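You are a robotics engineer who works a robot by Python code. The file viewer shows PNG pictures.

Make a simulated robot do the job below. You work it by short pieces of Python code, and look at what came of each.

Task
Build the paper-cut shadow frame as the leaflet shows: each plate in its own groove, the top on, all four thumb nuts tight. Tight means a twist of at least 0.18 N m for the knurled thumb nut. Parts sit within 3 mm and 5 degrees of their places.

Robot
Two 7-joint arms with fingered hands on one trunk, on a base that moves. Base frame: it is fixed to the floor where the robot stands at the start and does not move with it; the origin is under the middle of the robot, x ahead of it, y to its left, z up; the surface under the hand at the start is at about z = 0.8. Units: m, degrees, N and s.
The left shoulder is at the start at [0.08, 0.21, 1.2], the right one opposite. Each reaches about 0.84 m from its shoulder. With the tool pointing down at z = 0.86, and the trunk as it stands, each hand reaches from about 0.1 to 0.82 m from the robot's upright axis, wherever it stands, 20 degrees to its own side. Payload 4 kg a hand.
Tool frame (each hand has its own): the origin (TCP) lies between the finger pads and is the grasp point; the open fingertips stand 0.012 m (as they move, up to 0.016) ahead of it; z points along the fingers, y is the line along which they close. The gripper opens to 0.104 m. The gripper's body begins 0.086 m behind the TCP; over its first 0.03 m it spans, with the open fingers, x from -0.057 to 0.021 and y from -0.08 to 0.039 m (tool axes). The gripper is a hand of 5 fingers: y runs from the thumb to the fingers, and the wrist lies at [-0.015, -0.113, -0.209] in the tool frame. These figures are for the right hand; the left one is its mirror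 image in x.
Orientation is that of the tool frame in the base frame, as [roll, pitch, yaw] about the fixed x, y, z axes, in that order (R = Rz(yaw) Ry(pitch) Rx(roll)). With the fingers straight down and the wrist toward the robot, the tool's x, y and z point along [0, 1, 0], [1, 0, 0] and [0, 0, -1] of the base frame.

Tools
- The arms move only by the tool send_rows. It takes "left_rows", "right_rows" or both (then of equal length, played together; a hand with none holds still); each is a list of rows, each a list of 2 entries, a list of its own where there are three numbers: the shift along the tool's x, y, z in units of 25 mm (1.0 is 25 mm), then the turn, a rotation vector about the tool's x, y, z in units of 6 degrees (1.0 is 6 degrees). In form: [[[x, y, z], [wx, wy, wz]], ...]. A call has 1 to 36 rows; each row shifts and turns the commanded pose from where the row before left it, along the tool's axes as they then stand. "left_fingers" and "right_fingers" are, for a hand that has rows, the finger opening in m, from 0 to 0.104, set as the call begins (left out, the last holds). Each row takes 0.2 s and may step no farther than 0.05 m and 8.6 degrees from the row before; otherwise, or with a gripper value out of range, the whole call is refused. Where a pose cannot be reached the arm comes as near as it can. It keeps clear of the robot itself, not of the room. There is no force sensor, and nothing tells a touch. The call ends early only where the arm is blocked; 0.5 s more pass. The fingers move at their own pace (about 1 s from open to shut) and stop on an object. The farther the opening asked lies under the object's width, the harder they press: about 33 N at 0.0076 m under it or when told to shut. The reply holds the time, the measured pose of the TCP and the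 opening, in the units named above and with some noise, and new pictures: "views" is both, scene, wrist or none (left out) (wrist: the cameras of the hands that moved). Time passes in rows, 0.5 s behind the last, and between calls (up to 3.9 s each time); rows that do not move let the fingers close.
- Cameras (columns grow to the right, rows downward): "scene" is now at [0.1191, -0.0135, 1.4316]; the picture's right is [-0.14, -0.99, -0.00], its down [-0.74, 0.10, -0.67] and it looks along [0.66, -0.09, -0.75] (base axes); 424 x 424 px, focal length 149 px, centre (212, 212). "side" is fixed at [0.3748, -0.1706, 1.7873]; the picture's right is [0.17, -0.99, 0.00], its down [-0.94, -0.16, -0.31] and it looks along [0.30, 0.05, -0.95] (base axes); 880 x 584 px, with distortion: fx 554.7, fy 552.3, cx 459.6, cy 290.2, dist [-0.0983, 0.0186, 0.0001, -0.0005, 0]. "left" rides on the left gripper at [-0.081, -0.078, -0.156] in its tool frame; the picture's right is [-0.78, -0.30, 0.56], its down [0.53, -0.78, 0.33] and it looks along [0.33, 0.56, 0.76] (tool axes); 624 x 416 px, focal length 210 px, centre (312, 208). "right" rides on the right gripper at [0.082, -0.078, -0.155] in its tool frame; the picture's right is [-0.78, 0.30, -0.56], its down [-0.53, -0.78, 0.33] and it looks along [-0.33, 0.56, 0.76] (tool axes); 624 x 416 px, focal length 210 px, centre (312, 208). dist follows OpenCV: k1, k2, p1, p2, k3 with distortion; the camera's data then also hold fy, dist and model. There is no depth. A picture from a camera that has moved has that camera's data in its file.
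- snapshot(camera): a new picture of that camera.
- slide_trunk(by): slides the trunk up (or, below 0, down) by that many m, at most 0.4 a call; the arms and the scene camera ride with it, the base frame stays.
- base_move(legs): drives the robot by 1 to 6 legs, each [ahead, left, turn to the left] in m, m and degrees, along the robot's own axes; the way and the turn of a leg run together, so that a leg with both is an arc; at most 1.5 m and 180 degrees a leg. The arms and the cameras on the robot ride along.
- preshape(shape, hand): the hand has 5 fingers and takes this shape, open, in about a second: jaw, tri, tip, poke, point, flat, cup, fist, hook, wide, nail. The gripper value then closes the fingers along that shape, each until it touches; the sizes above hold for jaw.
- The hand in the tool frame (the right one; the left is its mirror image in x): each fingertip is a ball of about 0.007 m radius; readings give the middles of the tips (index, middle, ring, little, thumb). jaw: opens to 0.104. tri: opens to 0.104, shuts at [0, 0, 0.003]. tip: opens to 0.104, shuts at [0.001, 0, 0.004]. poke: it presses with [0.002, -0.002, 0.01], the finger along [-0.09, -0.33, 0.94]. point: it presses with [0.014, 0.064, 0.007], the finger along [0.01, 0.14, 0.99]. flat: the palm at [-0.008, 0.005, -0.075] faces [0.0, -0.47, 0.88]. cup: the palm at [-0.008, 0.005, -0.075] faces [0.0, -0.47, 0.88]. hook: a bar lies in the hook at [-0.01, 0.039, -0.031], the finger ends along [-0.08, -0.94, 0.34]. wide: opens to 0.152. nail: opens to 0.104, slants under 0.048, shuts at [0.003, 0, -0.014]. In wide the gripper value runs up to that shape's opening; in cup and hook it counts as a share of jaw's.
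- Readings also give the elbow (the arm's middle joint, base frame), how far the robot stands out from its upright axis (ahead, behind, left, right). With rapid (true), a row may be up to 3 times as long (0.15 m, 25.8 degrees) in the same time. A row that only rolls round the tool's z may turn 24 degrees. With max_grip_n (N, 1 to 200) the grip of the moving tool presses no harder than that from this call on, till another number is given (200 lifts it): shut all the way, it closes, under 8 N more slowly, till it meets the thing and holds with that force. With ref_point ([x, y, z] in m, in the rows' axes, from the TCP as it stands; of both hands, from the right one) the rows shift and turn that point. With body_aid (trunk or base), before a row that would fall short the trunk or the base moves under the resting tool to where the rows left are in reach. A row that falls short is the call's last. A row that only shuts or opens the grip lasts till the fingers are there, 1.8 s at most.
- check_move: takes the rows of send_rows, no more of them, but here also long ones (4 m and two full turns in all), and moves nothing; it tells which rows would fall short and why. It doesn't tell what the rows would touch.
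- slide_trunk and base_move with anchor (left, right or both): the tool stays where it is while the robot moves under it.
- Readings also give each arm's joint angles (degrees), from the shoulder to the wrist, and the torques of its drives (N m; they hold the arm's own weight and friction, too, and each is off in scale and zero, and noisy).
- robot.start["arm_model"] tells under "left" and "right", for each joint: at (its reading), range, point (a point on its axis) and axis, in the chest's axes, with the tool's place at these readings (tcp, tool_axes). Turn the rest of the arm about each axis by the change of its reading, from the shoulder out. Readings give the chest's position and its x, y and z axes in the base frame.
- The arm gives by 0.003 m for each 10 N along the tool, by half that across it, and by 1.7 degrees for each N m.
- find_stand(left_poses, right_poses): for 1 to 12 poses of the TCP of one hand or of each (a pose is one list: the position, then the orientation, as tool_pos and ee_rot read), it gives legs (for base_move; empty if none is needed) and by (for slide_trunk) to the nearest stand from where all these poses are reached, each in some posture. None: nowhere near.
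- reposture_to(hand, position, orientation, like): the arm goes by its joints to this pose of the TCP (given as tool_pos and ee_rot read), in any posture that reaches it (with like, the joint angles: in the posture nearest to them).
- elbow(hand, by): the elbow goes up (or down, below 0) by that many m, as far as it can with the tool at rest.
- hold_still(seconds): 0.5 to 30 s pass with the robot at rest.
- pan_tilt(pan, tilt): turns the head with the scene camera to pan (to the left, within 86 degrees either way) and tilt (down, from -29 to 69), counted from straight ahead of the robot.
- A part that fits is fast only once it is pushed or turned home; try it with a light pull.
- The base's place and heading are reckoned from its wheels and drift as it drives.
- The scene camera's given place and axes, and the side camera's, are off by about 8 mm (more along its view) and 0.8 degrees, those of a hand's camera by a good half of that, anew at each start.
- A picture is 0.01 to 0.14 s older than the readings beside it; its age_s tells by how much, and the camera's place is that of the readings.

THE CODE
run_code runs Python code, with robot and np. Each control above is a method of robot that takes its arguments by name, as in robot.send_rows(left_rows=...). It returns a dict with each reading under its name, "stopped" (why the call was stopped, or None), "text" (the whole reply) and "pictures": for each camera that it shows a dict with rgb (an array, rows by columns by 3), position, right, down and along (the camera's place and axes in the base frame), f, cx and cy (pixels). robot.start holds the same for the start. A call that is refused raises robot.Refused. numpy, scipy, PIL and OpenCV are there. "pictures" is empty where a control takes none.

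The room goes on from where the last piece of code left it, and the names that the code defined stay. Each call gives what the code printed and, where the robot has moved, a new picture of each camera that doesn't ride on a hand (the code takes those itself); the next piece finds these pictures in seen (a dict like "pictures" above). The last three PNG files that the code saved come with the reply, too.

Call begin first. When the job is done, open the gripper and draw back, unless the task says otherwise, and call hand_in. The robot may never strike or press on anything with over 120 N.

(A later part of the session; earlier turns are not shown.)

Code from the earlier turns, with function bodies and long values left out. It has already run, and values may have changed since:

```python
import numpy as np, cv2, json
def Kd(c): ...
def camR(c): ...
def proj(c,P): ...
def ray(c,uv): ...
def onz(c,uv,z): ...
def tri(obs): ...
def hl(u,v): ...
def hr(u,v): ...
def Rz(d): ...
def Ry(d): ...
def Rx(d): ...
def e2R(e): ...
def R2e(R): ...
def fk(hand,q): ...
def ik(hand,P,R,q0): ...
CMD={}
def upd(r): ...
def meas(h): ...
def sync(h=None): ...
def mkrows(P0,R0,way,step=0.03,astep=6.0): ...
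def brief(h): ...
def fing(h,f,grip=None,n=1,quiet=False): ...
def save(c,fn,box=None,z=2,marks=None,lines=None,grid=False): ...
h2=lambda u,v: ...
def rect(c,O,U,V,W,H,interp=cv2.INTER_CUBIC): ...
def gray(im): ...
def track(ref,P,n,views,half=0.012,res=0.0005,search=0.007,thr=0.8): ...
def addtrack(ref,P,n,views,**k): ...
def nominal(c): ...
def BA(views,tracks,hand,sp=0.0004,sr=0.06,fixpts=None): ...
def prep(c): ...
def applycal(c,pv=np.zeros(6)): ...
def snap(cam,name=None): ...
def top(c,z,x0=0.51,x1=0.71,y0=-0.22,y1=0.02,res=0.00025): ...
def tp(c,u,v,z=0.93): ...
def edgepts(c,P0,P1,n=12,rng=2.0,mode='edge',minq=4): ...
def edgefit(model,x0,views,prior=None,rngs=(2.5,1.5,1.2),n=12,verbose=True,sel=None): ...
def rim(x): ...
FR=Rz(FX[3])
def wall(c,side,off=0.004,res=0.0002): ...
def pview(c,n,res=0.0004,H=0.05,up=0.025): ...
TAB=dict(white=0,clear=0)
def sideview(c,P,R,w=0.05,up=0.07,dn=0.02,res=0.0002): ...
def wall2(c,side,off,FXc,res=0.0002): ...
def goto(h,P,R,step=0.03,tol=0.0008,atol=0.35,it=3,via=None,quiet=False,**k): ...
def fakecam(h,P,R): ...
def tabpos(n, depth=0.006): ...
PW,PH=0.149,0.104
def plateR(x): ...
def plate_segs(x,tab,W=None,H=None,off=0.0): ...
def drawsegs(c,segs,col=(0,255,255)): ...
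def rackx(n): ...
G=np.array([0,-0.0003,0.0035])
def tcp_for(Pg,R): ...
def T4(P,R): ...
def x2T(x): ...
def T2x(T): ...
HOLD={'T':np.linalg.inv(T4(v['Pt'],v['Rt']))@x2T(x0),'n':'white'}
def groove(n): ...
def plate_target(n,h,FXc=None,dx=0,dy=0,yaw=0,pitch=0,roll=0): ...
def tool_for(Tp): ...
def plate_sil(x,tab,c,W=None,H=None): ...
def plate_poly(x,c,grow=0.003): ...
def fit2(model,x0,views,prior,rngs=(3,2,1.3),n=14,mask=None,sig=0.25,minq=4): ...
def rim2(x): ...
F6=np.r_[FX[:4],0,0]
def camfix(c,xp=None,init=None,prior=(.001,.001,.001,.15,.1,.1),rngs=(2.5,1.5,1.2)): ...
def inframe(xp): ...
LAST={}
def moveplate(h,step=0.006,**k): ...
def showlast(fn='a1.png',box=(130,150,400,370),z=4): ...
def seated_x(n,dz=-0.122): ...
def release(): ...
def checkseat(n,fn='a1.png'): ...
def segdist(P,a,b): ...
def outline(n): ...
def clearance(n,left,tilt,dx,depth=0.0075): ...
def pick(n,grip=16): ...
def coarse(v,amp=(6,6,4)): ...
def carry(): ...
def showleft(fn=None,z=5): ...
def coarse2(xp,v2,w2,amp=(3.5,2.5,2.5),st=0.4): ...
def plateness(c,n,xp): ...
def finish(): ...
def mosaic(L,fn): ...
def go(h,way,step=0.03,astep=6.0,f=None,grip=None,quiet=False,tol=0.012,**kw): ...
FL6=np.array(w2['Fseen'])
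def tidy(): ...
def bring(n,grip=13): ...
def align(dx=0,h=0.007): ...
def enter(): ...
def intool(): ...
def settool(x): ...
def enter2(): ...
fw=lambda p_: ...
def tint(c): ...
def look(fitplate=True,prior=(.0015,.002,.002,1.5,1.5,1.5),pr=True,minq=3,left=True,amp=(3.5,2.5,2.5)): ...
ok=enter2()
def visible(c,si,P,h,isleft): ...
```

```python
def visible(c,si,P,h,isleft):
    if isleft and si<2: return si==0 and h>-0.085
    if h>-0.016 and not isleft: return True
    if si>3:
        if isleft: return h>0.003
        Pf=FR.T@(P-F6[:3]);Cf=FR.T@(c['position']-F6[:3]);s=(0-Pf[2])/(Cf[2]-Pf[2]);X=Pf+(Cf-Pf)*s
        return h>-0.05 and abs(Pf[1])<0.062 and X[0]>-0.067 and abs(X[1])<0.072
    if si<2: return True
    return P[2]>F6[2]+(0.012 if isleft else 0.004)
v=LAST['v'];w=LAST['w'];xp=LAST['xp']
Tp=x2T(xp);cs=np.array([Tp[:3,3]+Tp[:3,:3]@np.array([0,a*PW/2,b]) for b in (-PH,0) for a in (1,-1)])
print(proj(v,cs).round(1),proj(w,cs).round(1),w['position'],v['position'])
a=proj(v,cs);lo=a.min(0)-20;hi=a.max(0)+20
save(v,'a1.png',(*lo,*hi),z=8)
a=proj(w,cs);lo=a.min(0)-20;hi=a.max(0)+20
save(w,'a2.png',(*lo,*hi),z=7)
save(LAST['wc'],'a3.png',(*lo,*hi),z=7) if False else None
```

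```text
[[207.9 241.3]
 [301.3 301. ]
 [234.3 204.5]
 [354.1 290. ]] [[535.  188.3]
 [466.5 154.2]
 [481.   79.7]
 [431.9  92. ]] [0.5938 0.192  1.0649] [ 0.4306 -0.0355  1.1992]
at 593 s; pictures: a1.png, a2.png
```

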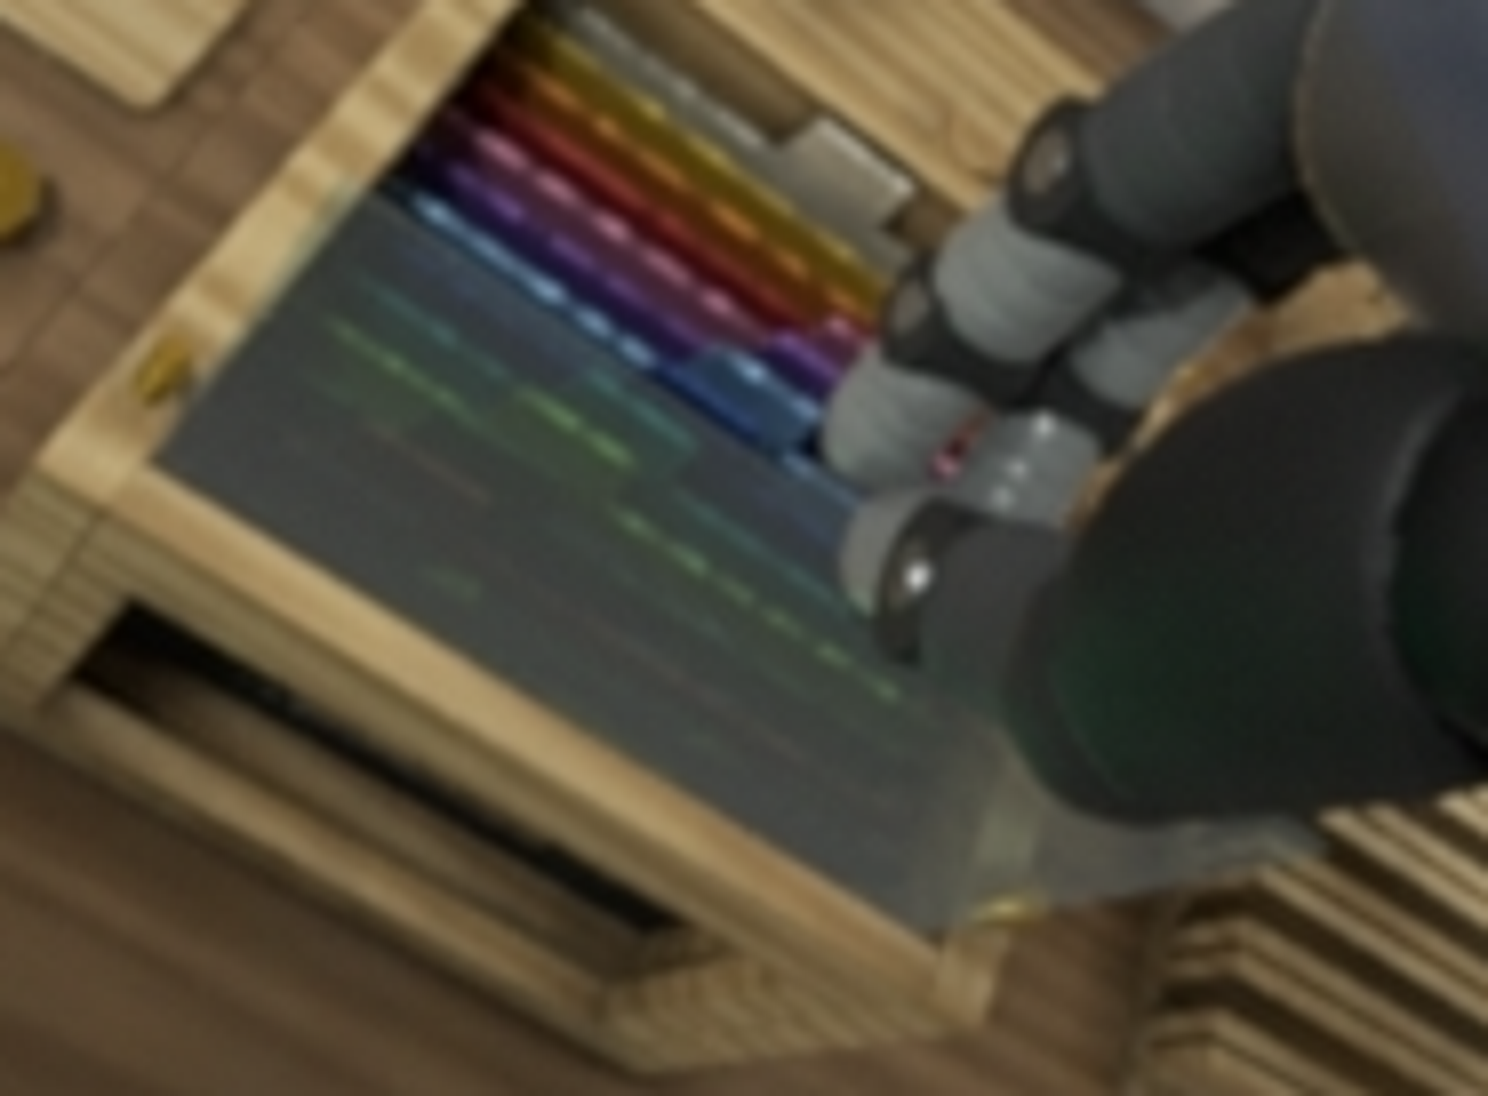

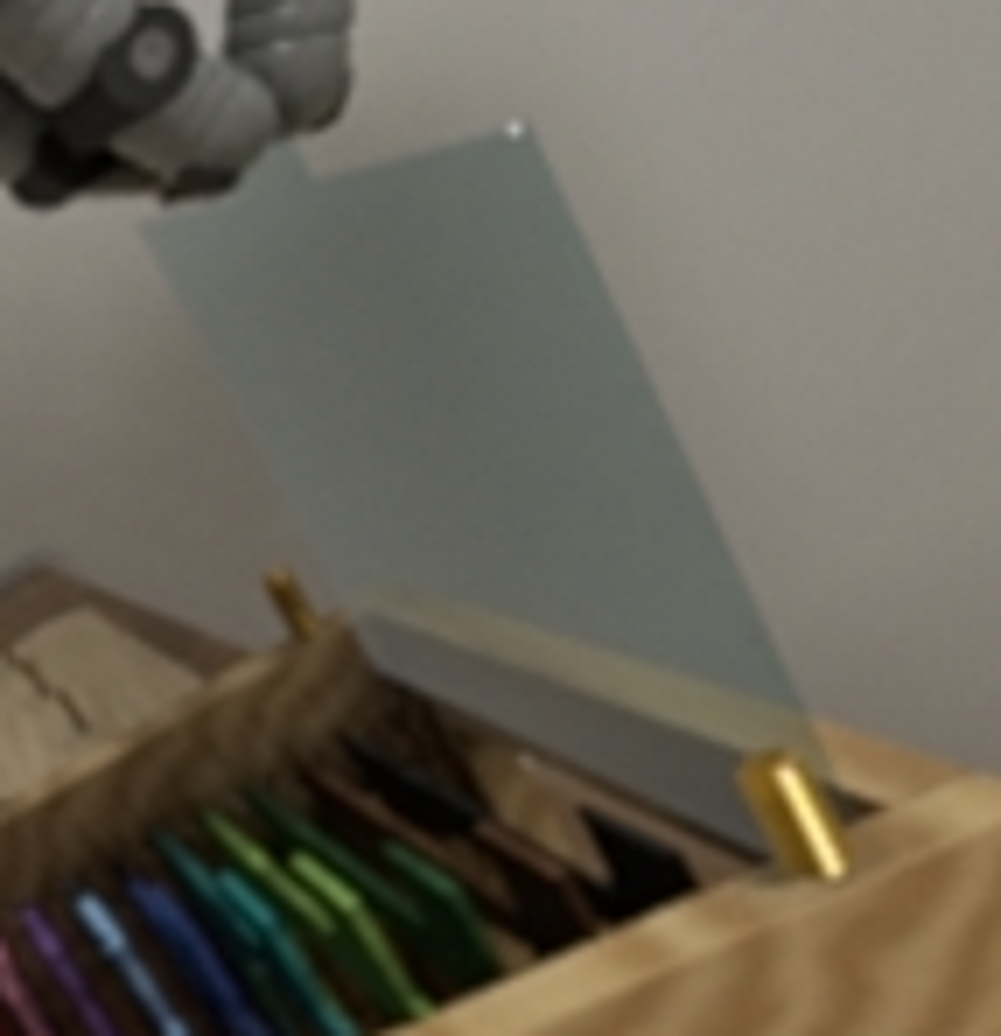

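```python
obs=[(v,2,(231.1,206.5)),(v,3,(353.6,289.6)),(w,2,(487.7,76.7)),(w,3,(432,92.1)),(w,1,(465.6,155.4))]
def corners(x):
    Tp=x2T(x);return np.array([Tp[:3,3]+Tp[:3,:3]@np.array([0,a*PW/2,b]) for b in (-PH,0) for a in (1,-1)])
from scipy.optimize import least_squares
def res(x):
    cs=corners(x);r=[(proj(c,cs[i:i+1])[0]-uv) for c,i,uv in obs]
    return np.r_[np.concatenate(r)/0.7,(x[:3]-xp[:3])/0.004,(x[3:]-xp[3:])/4]
s=least_squares(res,xp,x_scale=[.001]*3+[1]*3);print(inframe(s.x),res(s.x).round(1))
xman=s.x
```

```text
[[ -1.2  75.6 -10.6]
 [ -0.4 -73.4  -9.7]
 [ -3.1  76.3  93.4]
 [ -2.2 -72.7  94.3]] [-0.3  0.5 -0.5 -0.2 -0.5 -0.1  0.1  0.  -0.2 -0.4 -0.5  0.2 -0.1  0.4 -0.2 -0. ]
at 593 s; pictures: none, as the robot has not moved
```

```python
v2=LAST['v'];HOLD['T']=np.linalg.inv(T4(v2['Pt'],v2['Rt']))@x2T(xman);print(T2x(HOLD['T']))
moveplate(-0.016,step=0.003);look(fitplate=False,amp=(1,1,1))
mosaic([showlast(None,z=3.5),showleft(z=5)],'x.png');print(LAST['Qpred'])
```

```text
[ -0.0012  -0.0008   0.0153  94.4593  -5.4417 178.2384]
clear corners [[2.1, 75.1, -15.5], [-0.1, -73.8, -17.2], [1.8, 74.0, 88.5], [-0.4, -75.0, 86.8]] chg [1.2 1.5 2.1] fit 65 89 | frame [-0.1 -1.4 -1.3 -0.1] 34
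[[  0.9  73.7 -15.7]
 [  0.4 -75.3 -15.1]
 [  0.8  74.1  88.3]
 [  0.3 -74.9  88.9]]
at 594 s; pictures: scene, side, x.png
```

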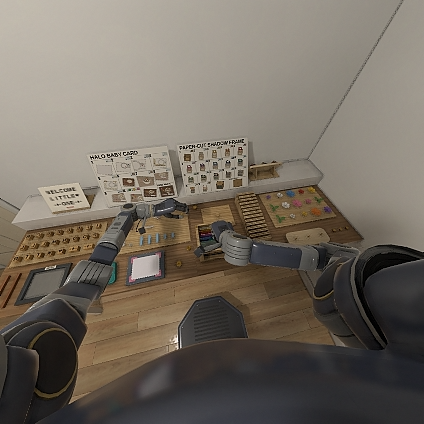

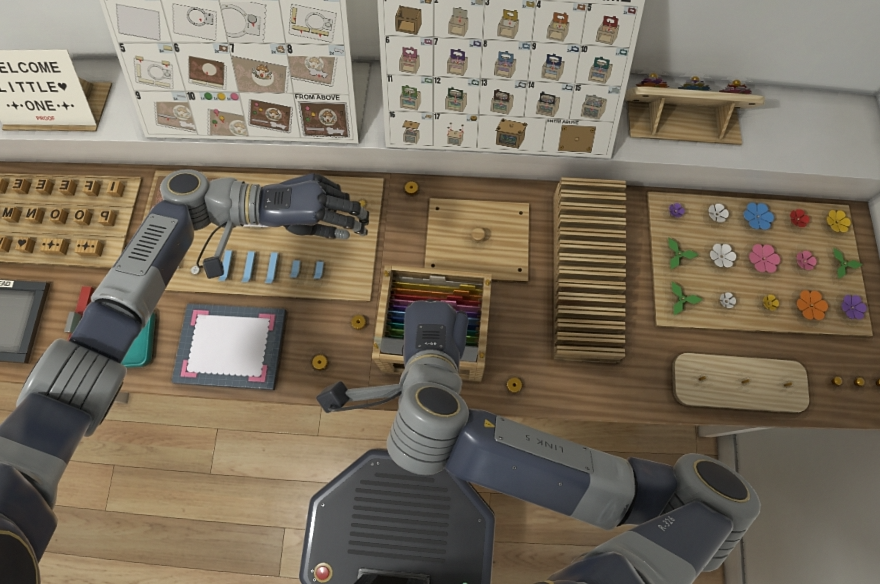

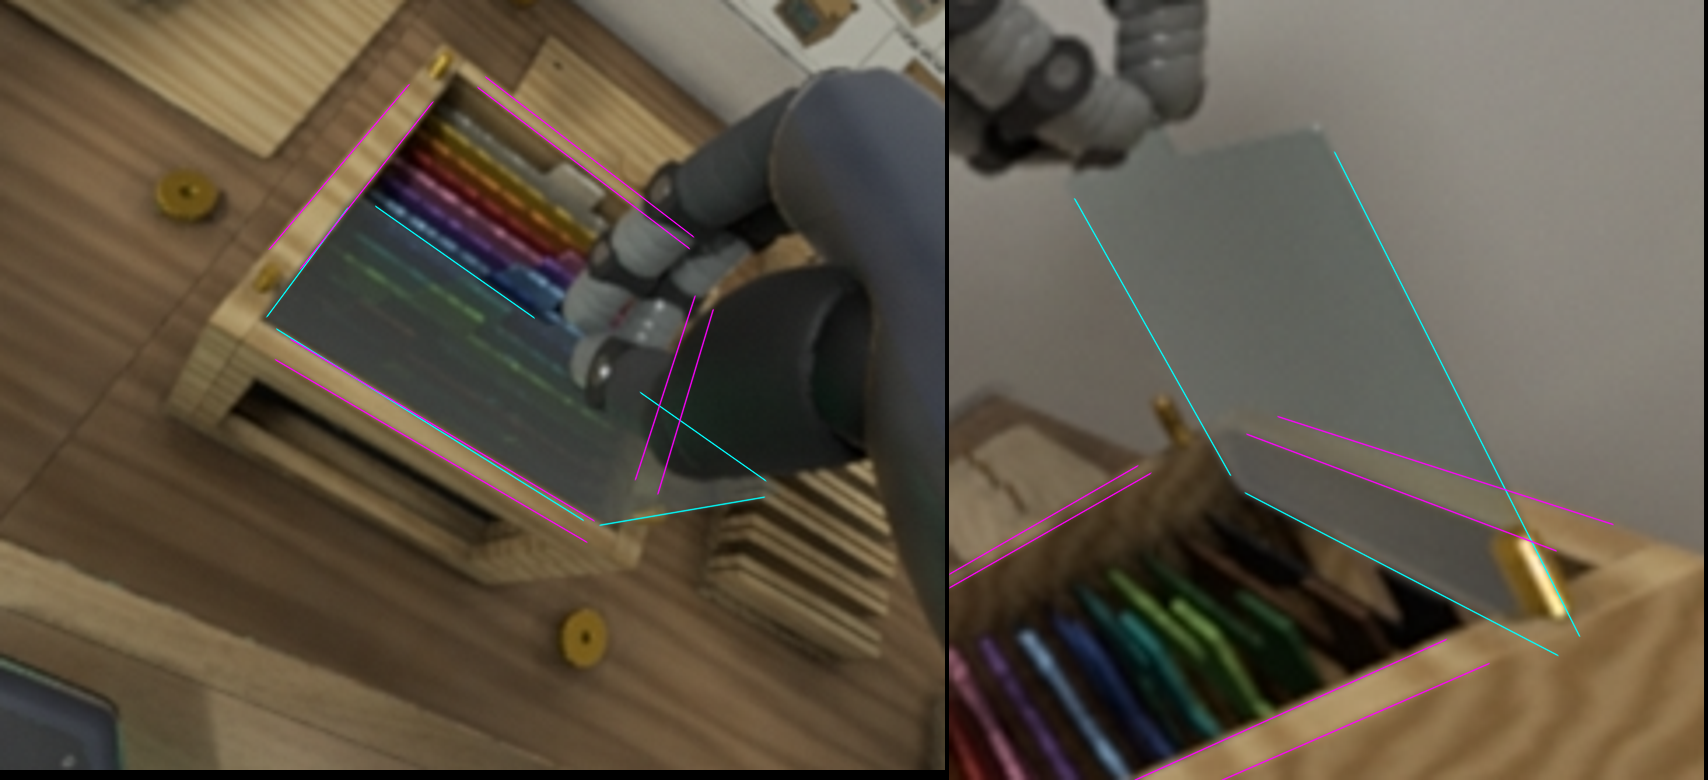

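```python
moveplate(-0.034,step=0.004);look(fitplate=False,amp=(1.6,1.6,1.6));print(LAST['Qpred'].tolist())
mosaic([showlast(None,z=3.5),showleft(z=5)],'x.png')
```

```text
clear corners [[0.9, 74.5, -35.1], [0.3, -74.5, -35.4], [1.0, 74.3, 68.9], [0.4, -74.7, 68.6]] chg [0.9 0.4 1.4] fit 44 54 | frame [-0.6 -0.9 -1.1 -0.1] 22
[[0.0, 74.1, -34.7], [0.9, -74.9, -34.0], [0.1, 74.5, 69.3], [1.0, -74.5, 70.0]]
at 596 s; pictures: scene, side, x.png
```

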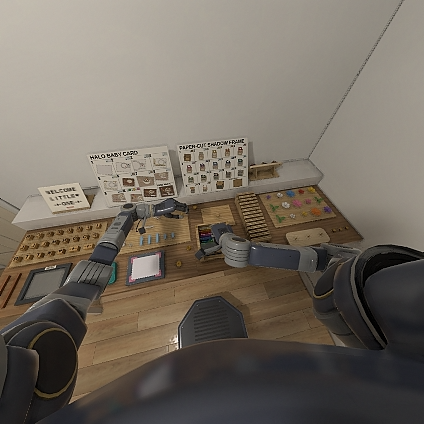

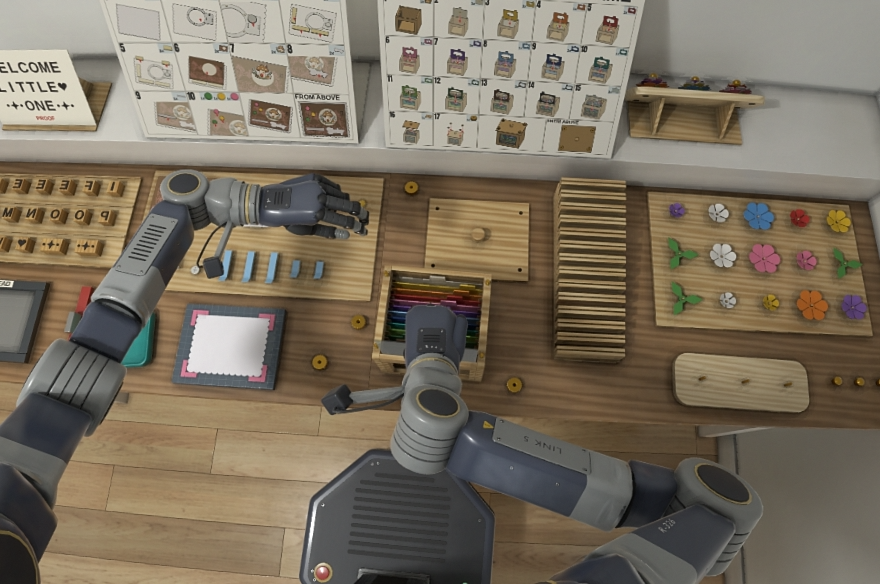

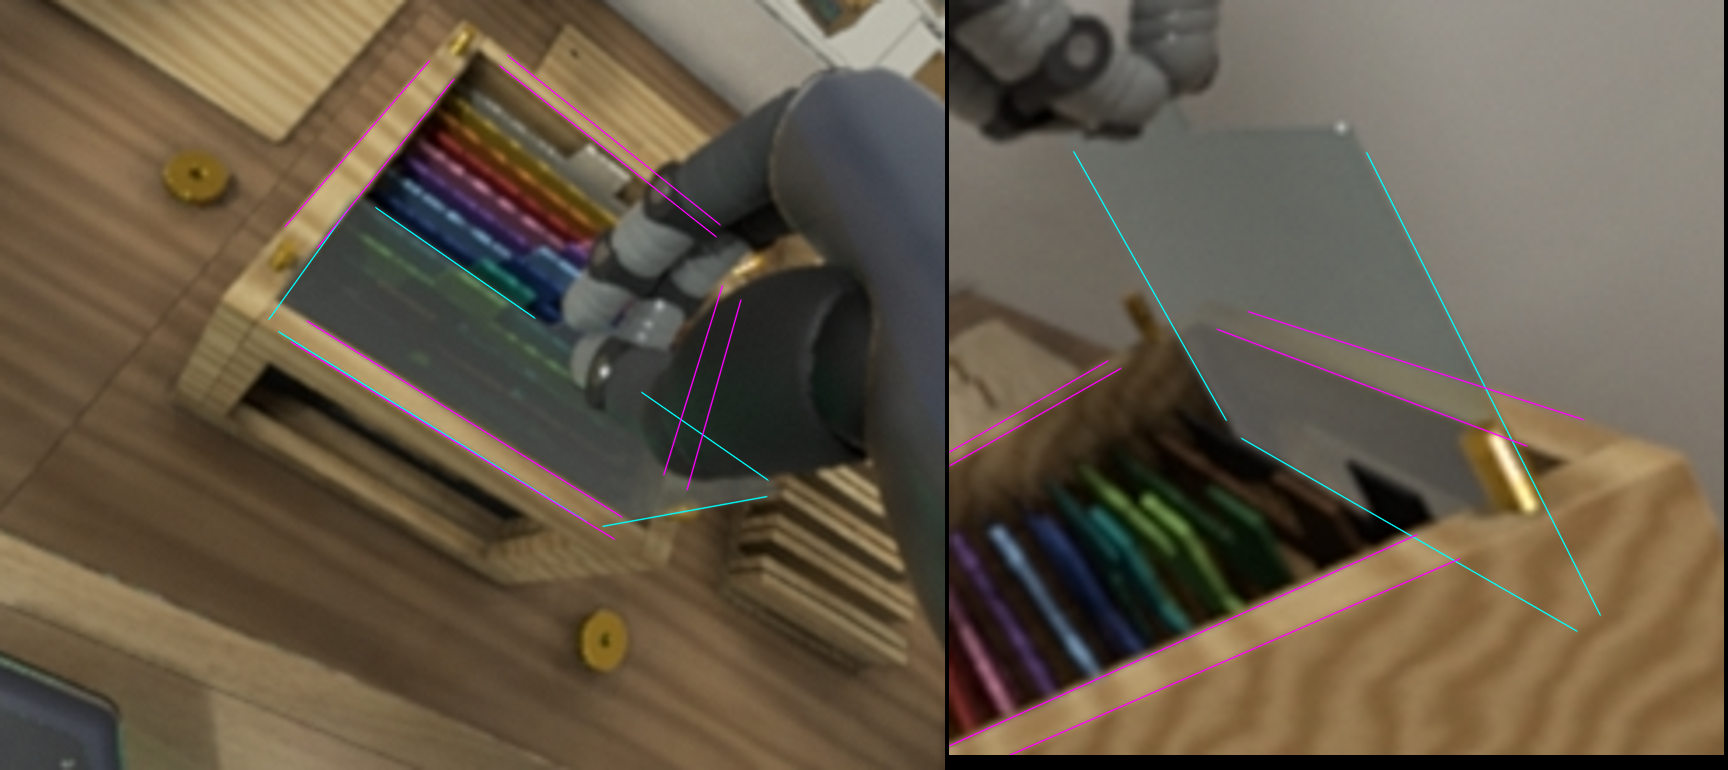

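```python
moveplate(-0.075,step=0.008);look(fitplate=False,amp=(1,1,1));print(LAST['Qpred'].tolist())
Al=showleft(z=4)
assert abs(LAST['dch'][2:,2].mean())<3,'check'
Gh=(np.linalg.inv(HOLD['T'])@np.r_[G,1])[2];hend=0.011-Gh-PH;print(hend)
moveplate(hend,step=0.006);look(fitplate=False)
v2=LAST['v'];print(' tips over rim',(((v2['Pt']+v2['tips']@v2['Rt'].T)[[0,1,4],2]-F6[2])*1000).round(1))
mosaic([Al,showleft(z=4),showlast(None,z=3)],'x.png')
```

```text
clear corners [[0.4, 74.8, -73.7], [-0.2, -74.2, -75.2], [0.8, 73.7, 30.3], [0.3, -75.3, 28.8]] chg [0.8 0.5 0.7] fit 24 34 | frame [-0.5 -0.9 -0.7 -0.1] 28
[[0.2, 74.3, -74.4], [-0.3, -74.7, -75.0], [0.0, 73.9, 29.6], [-0.5, -75.1, 29.0]]
-0.1048195410609844
clear corners [[0.7, 75.9, -105.3], [0.4, -73.1, -105.6], [0.6, 75.6, -1.3], [0.3, -73.4, -1.6]] chg [0.4 0.  0.3] fit 14 14 | frame [-0.4 -1.5 -0.6 -0.1] 33
 tips over rim [10.3 10.  11.1]
at 599 s; pictures: scene, side, x.png
```

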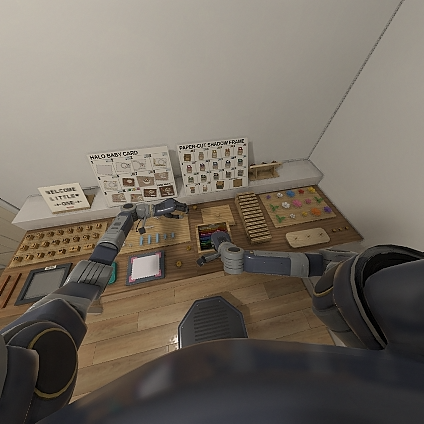

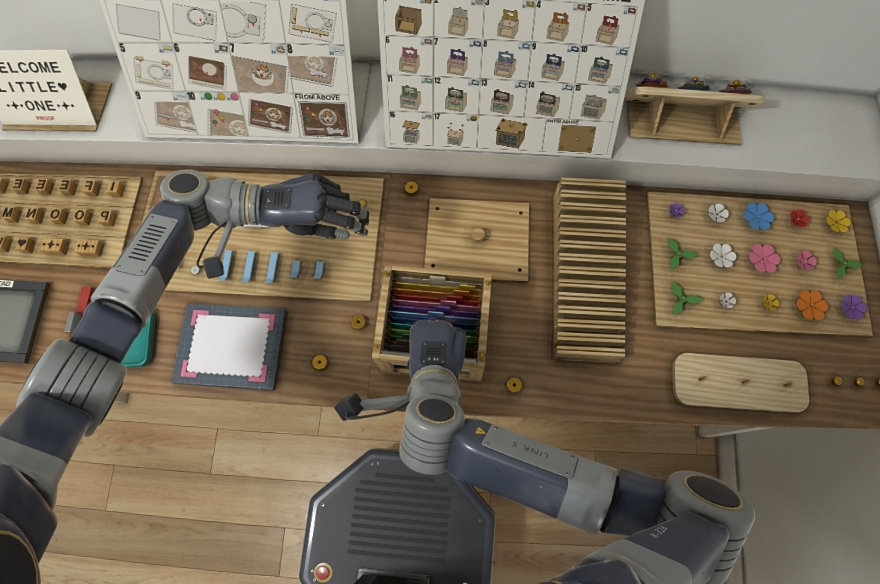

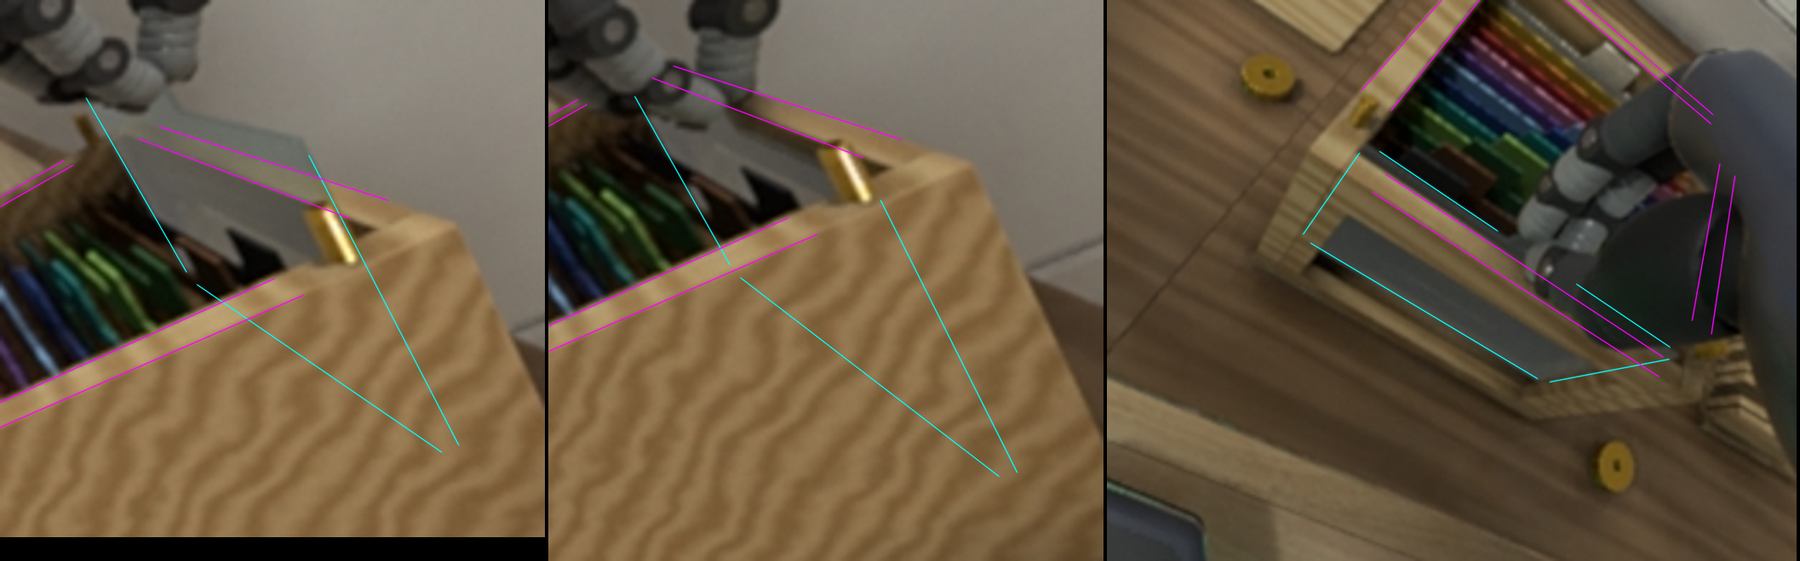

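```python
CMD['right']=(v2['Pt'],v2['Rt']);release();Bq=checkseat('clear',None)
w=snap('left');w2=camfix(w,init=FL6)
Al=save(w2,None,(380,100,580,260),z=5,lines=drawsegs(w2,plate_segs(seated_x('clear'),TAB['clear'],off=0.001)[:5]))
mosaic([Al,Bq],'clear_seat.png')
```

```text
frame [ 0.1 -0.5 -1.  -0. ] 41 67
at 602 s; pictures: scene, side, clear_seat.png
```

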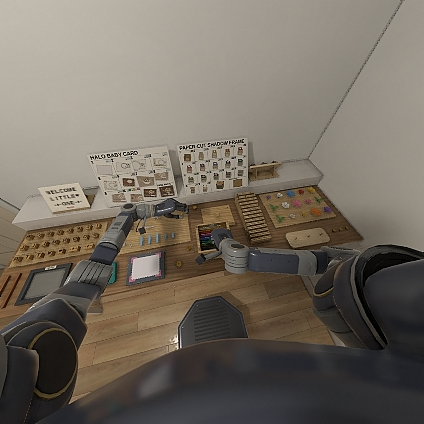

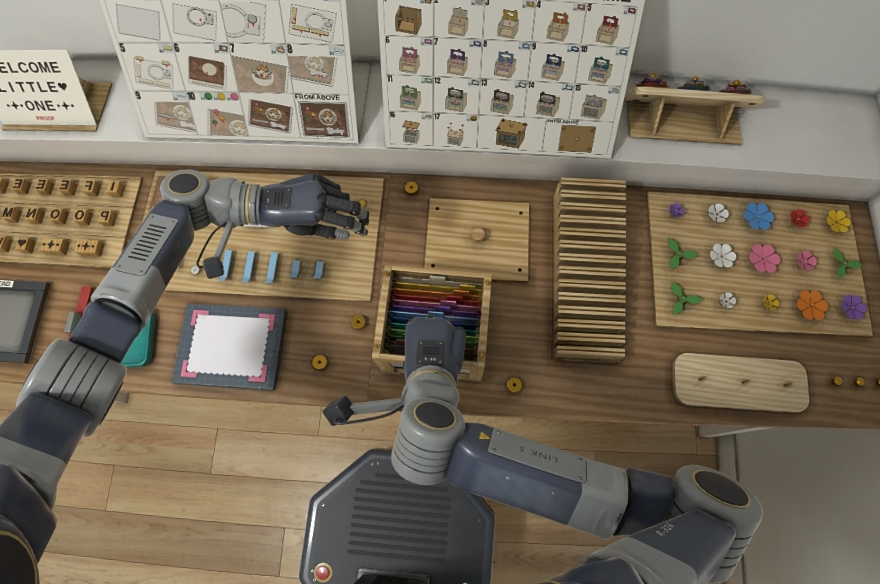

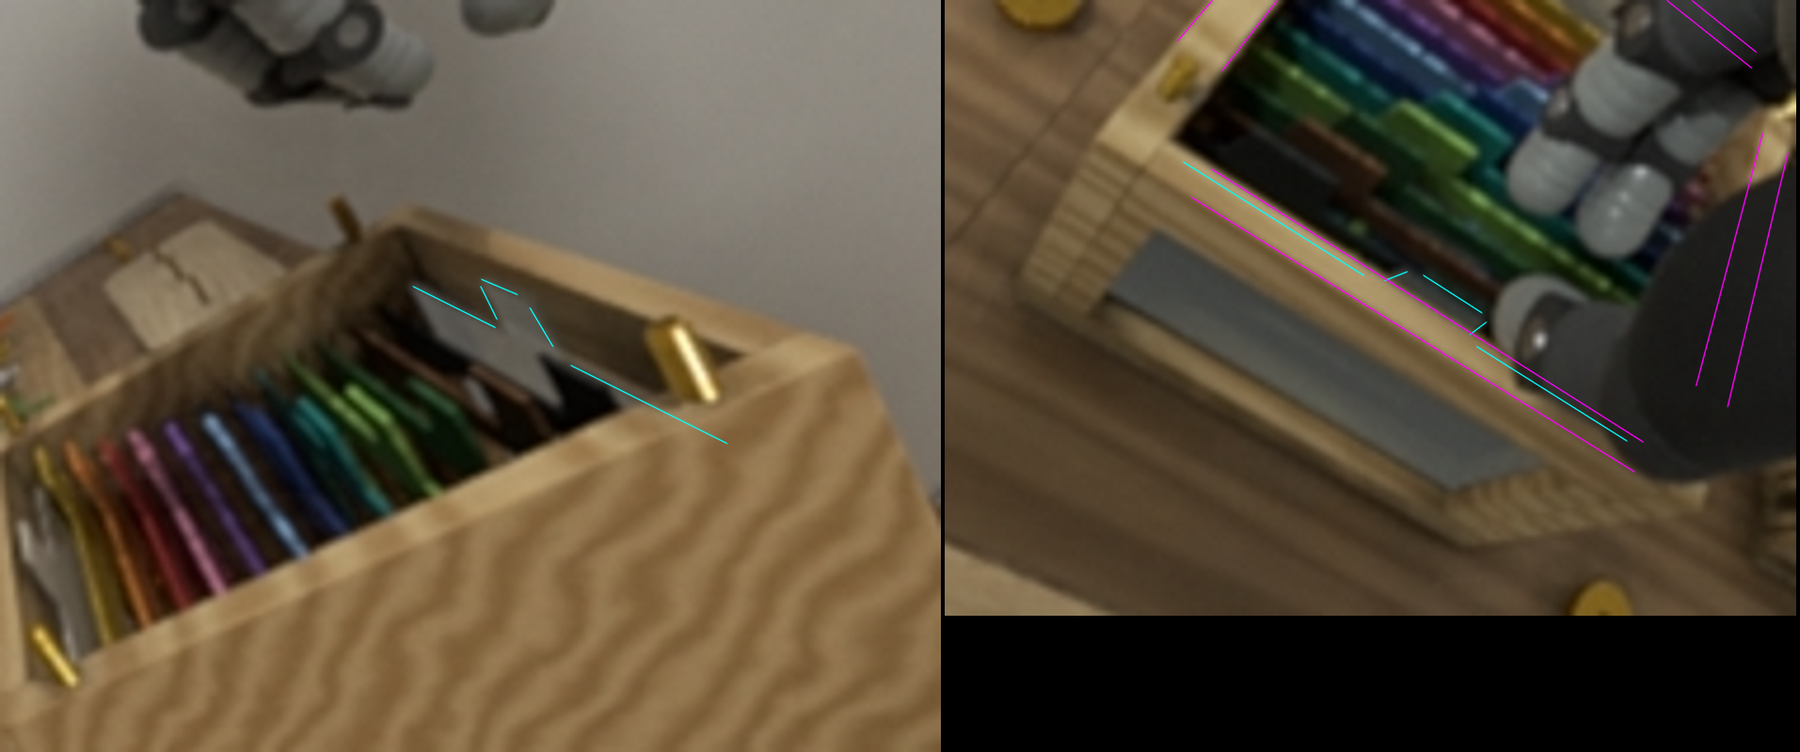

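```python
tidy()
print(ORDER if 'ORDER' in globals() else None, TAB)
s=snap('side');save(s,'a1.png',(360,255,510,395),z=7)
w=snap('left');w2=camfix(w,init=FL6)
ls=[]
for n in TAB: ls+=drawsegs(w2,plate_segs(seated_x(n),TAB[n],off=0.0)[:5])
save(w2,'a2.png',(350,130,570,280),z=7,lines=ls);save(w2,'a3.png',(350,130,570,280),z=7)
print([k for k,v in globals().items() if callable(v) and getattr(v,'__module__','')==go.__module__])
```

```text
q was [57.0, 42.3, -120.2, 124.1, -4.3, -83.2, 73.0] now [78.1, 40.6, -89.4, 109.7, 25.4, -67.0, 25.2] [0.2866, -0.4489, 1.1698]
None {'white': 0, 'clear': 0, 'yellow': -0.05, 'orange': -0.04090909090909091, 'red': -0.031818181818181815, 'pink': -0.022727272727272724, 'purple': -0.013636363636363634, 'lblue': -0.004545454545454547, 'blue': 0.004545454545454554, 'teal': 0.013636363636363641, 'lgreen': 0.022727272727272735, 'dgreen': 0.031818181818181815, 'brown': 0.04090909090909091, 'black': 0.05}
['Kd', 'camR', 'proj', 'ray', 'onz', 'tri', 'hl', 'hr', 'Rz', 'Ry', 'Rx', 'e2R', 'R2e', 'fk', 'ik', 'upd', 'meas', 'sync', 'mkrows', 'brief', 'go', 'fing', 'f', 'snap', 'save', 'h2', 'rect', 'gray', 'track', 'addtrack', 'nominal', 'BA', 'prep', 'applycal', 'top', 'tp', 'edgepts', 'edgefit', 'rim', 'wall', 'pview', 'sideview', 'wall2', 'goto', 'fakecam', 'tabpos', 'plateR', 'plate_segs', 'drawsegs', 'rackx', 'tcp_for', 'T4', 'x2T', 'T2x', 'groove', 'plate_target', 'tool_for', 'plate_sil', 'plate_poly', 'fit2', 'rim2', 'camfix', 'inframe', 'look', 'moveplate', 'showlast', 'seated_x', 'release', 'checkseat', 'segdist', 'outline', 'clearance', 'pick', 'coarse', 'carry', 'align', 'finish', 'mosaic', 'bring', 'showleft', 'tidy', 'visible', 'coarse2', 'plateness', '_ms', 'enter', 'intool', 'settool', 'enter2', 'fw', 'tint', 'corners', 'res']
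at 605 s; pictures: scene, side, a1.png, a2.png, a3.png
```

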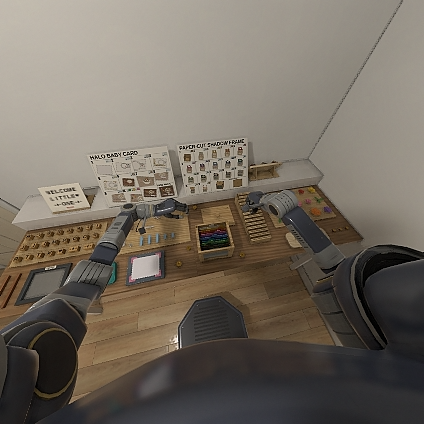

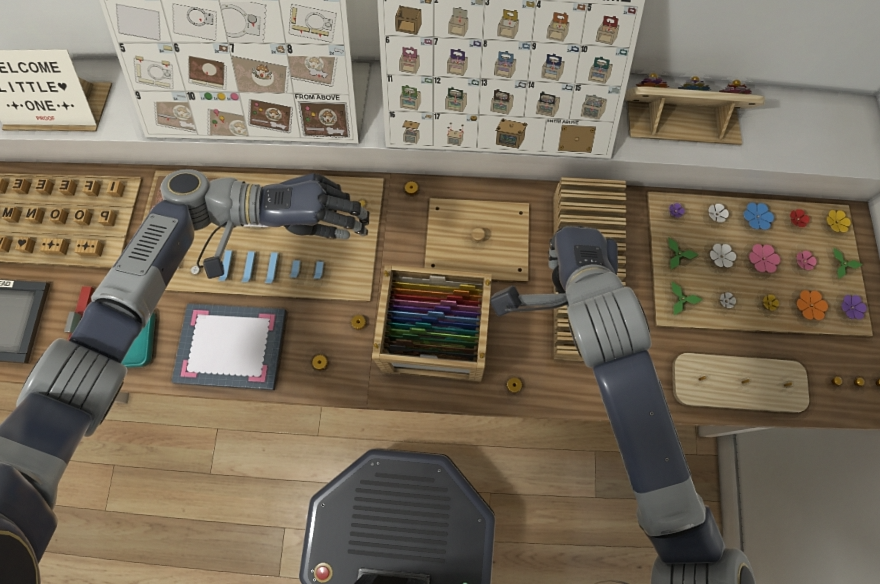

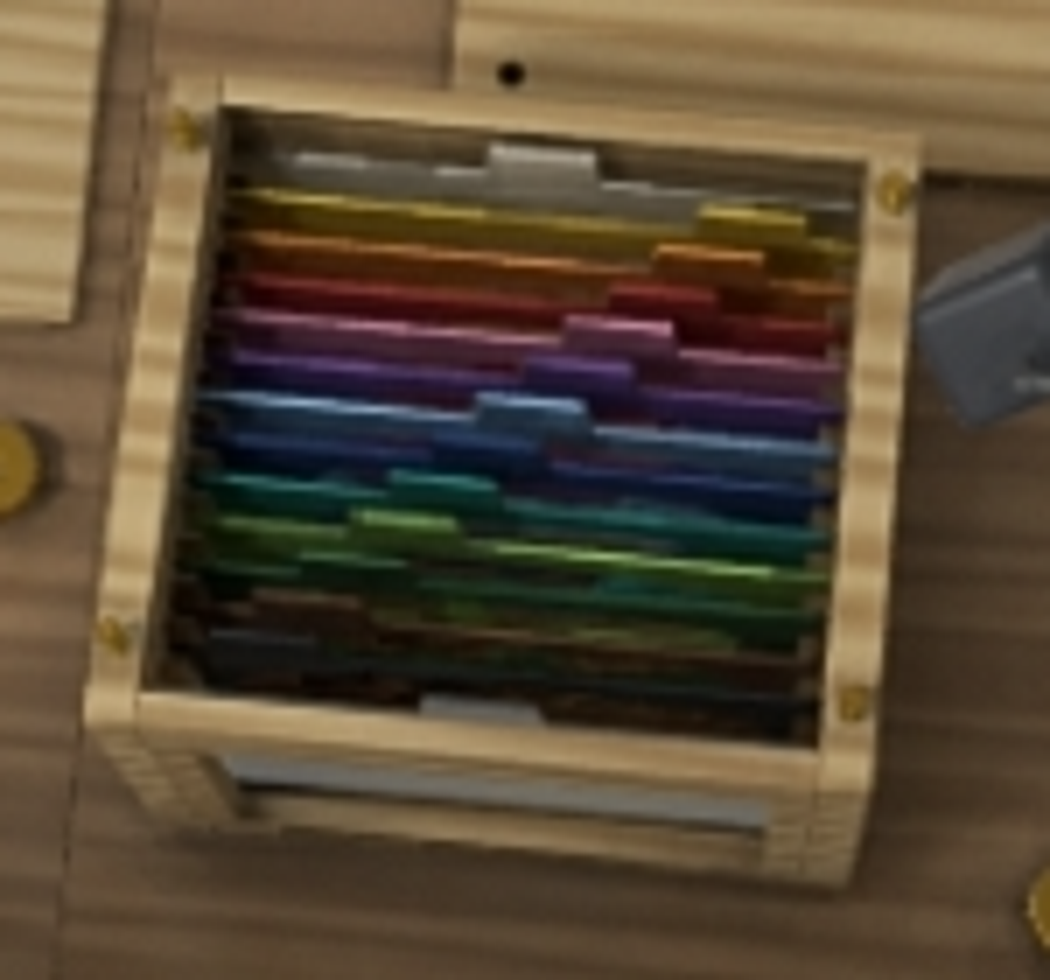

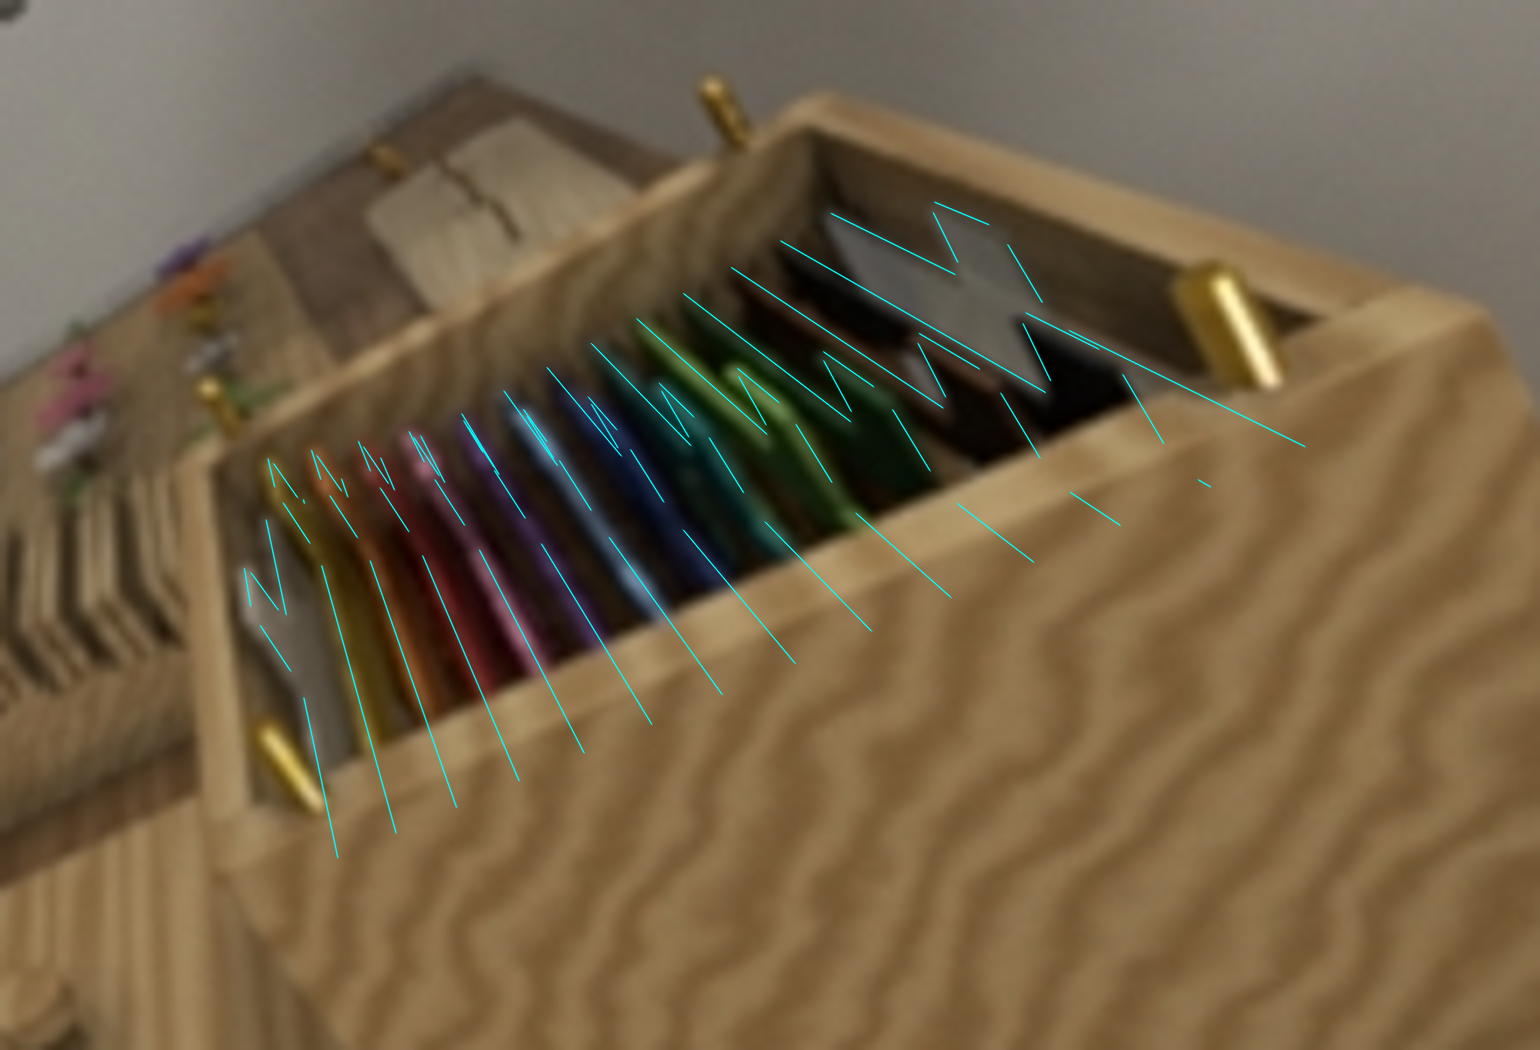

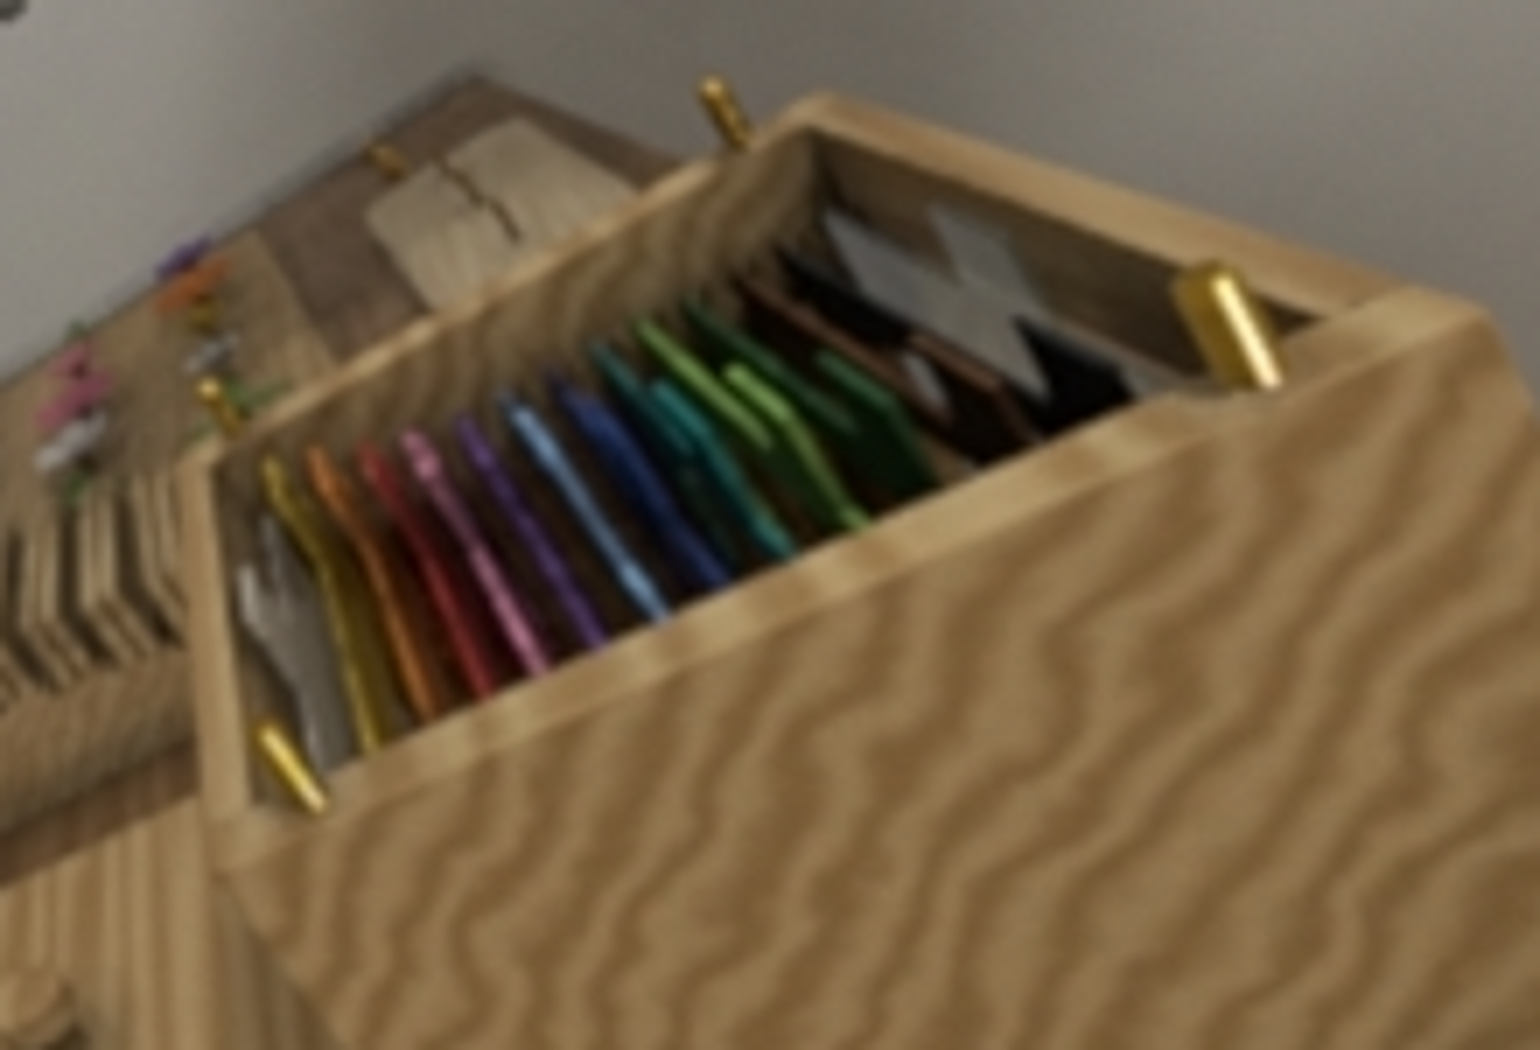

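```python
save(s,'a1.png',(375,0,650,165),z=6)
```

```text
at 605 s; pictures: a1.png
```

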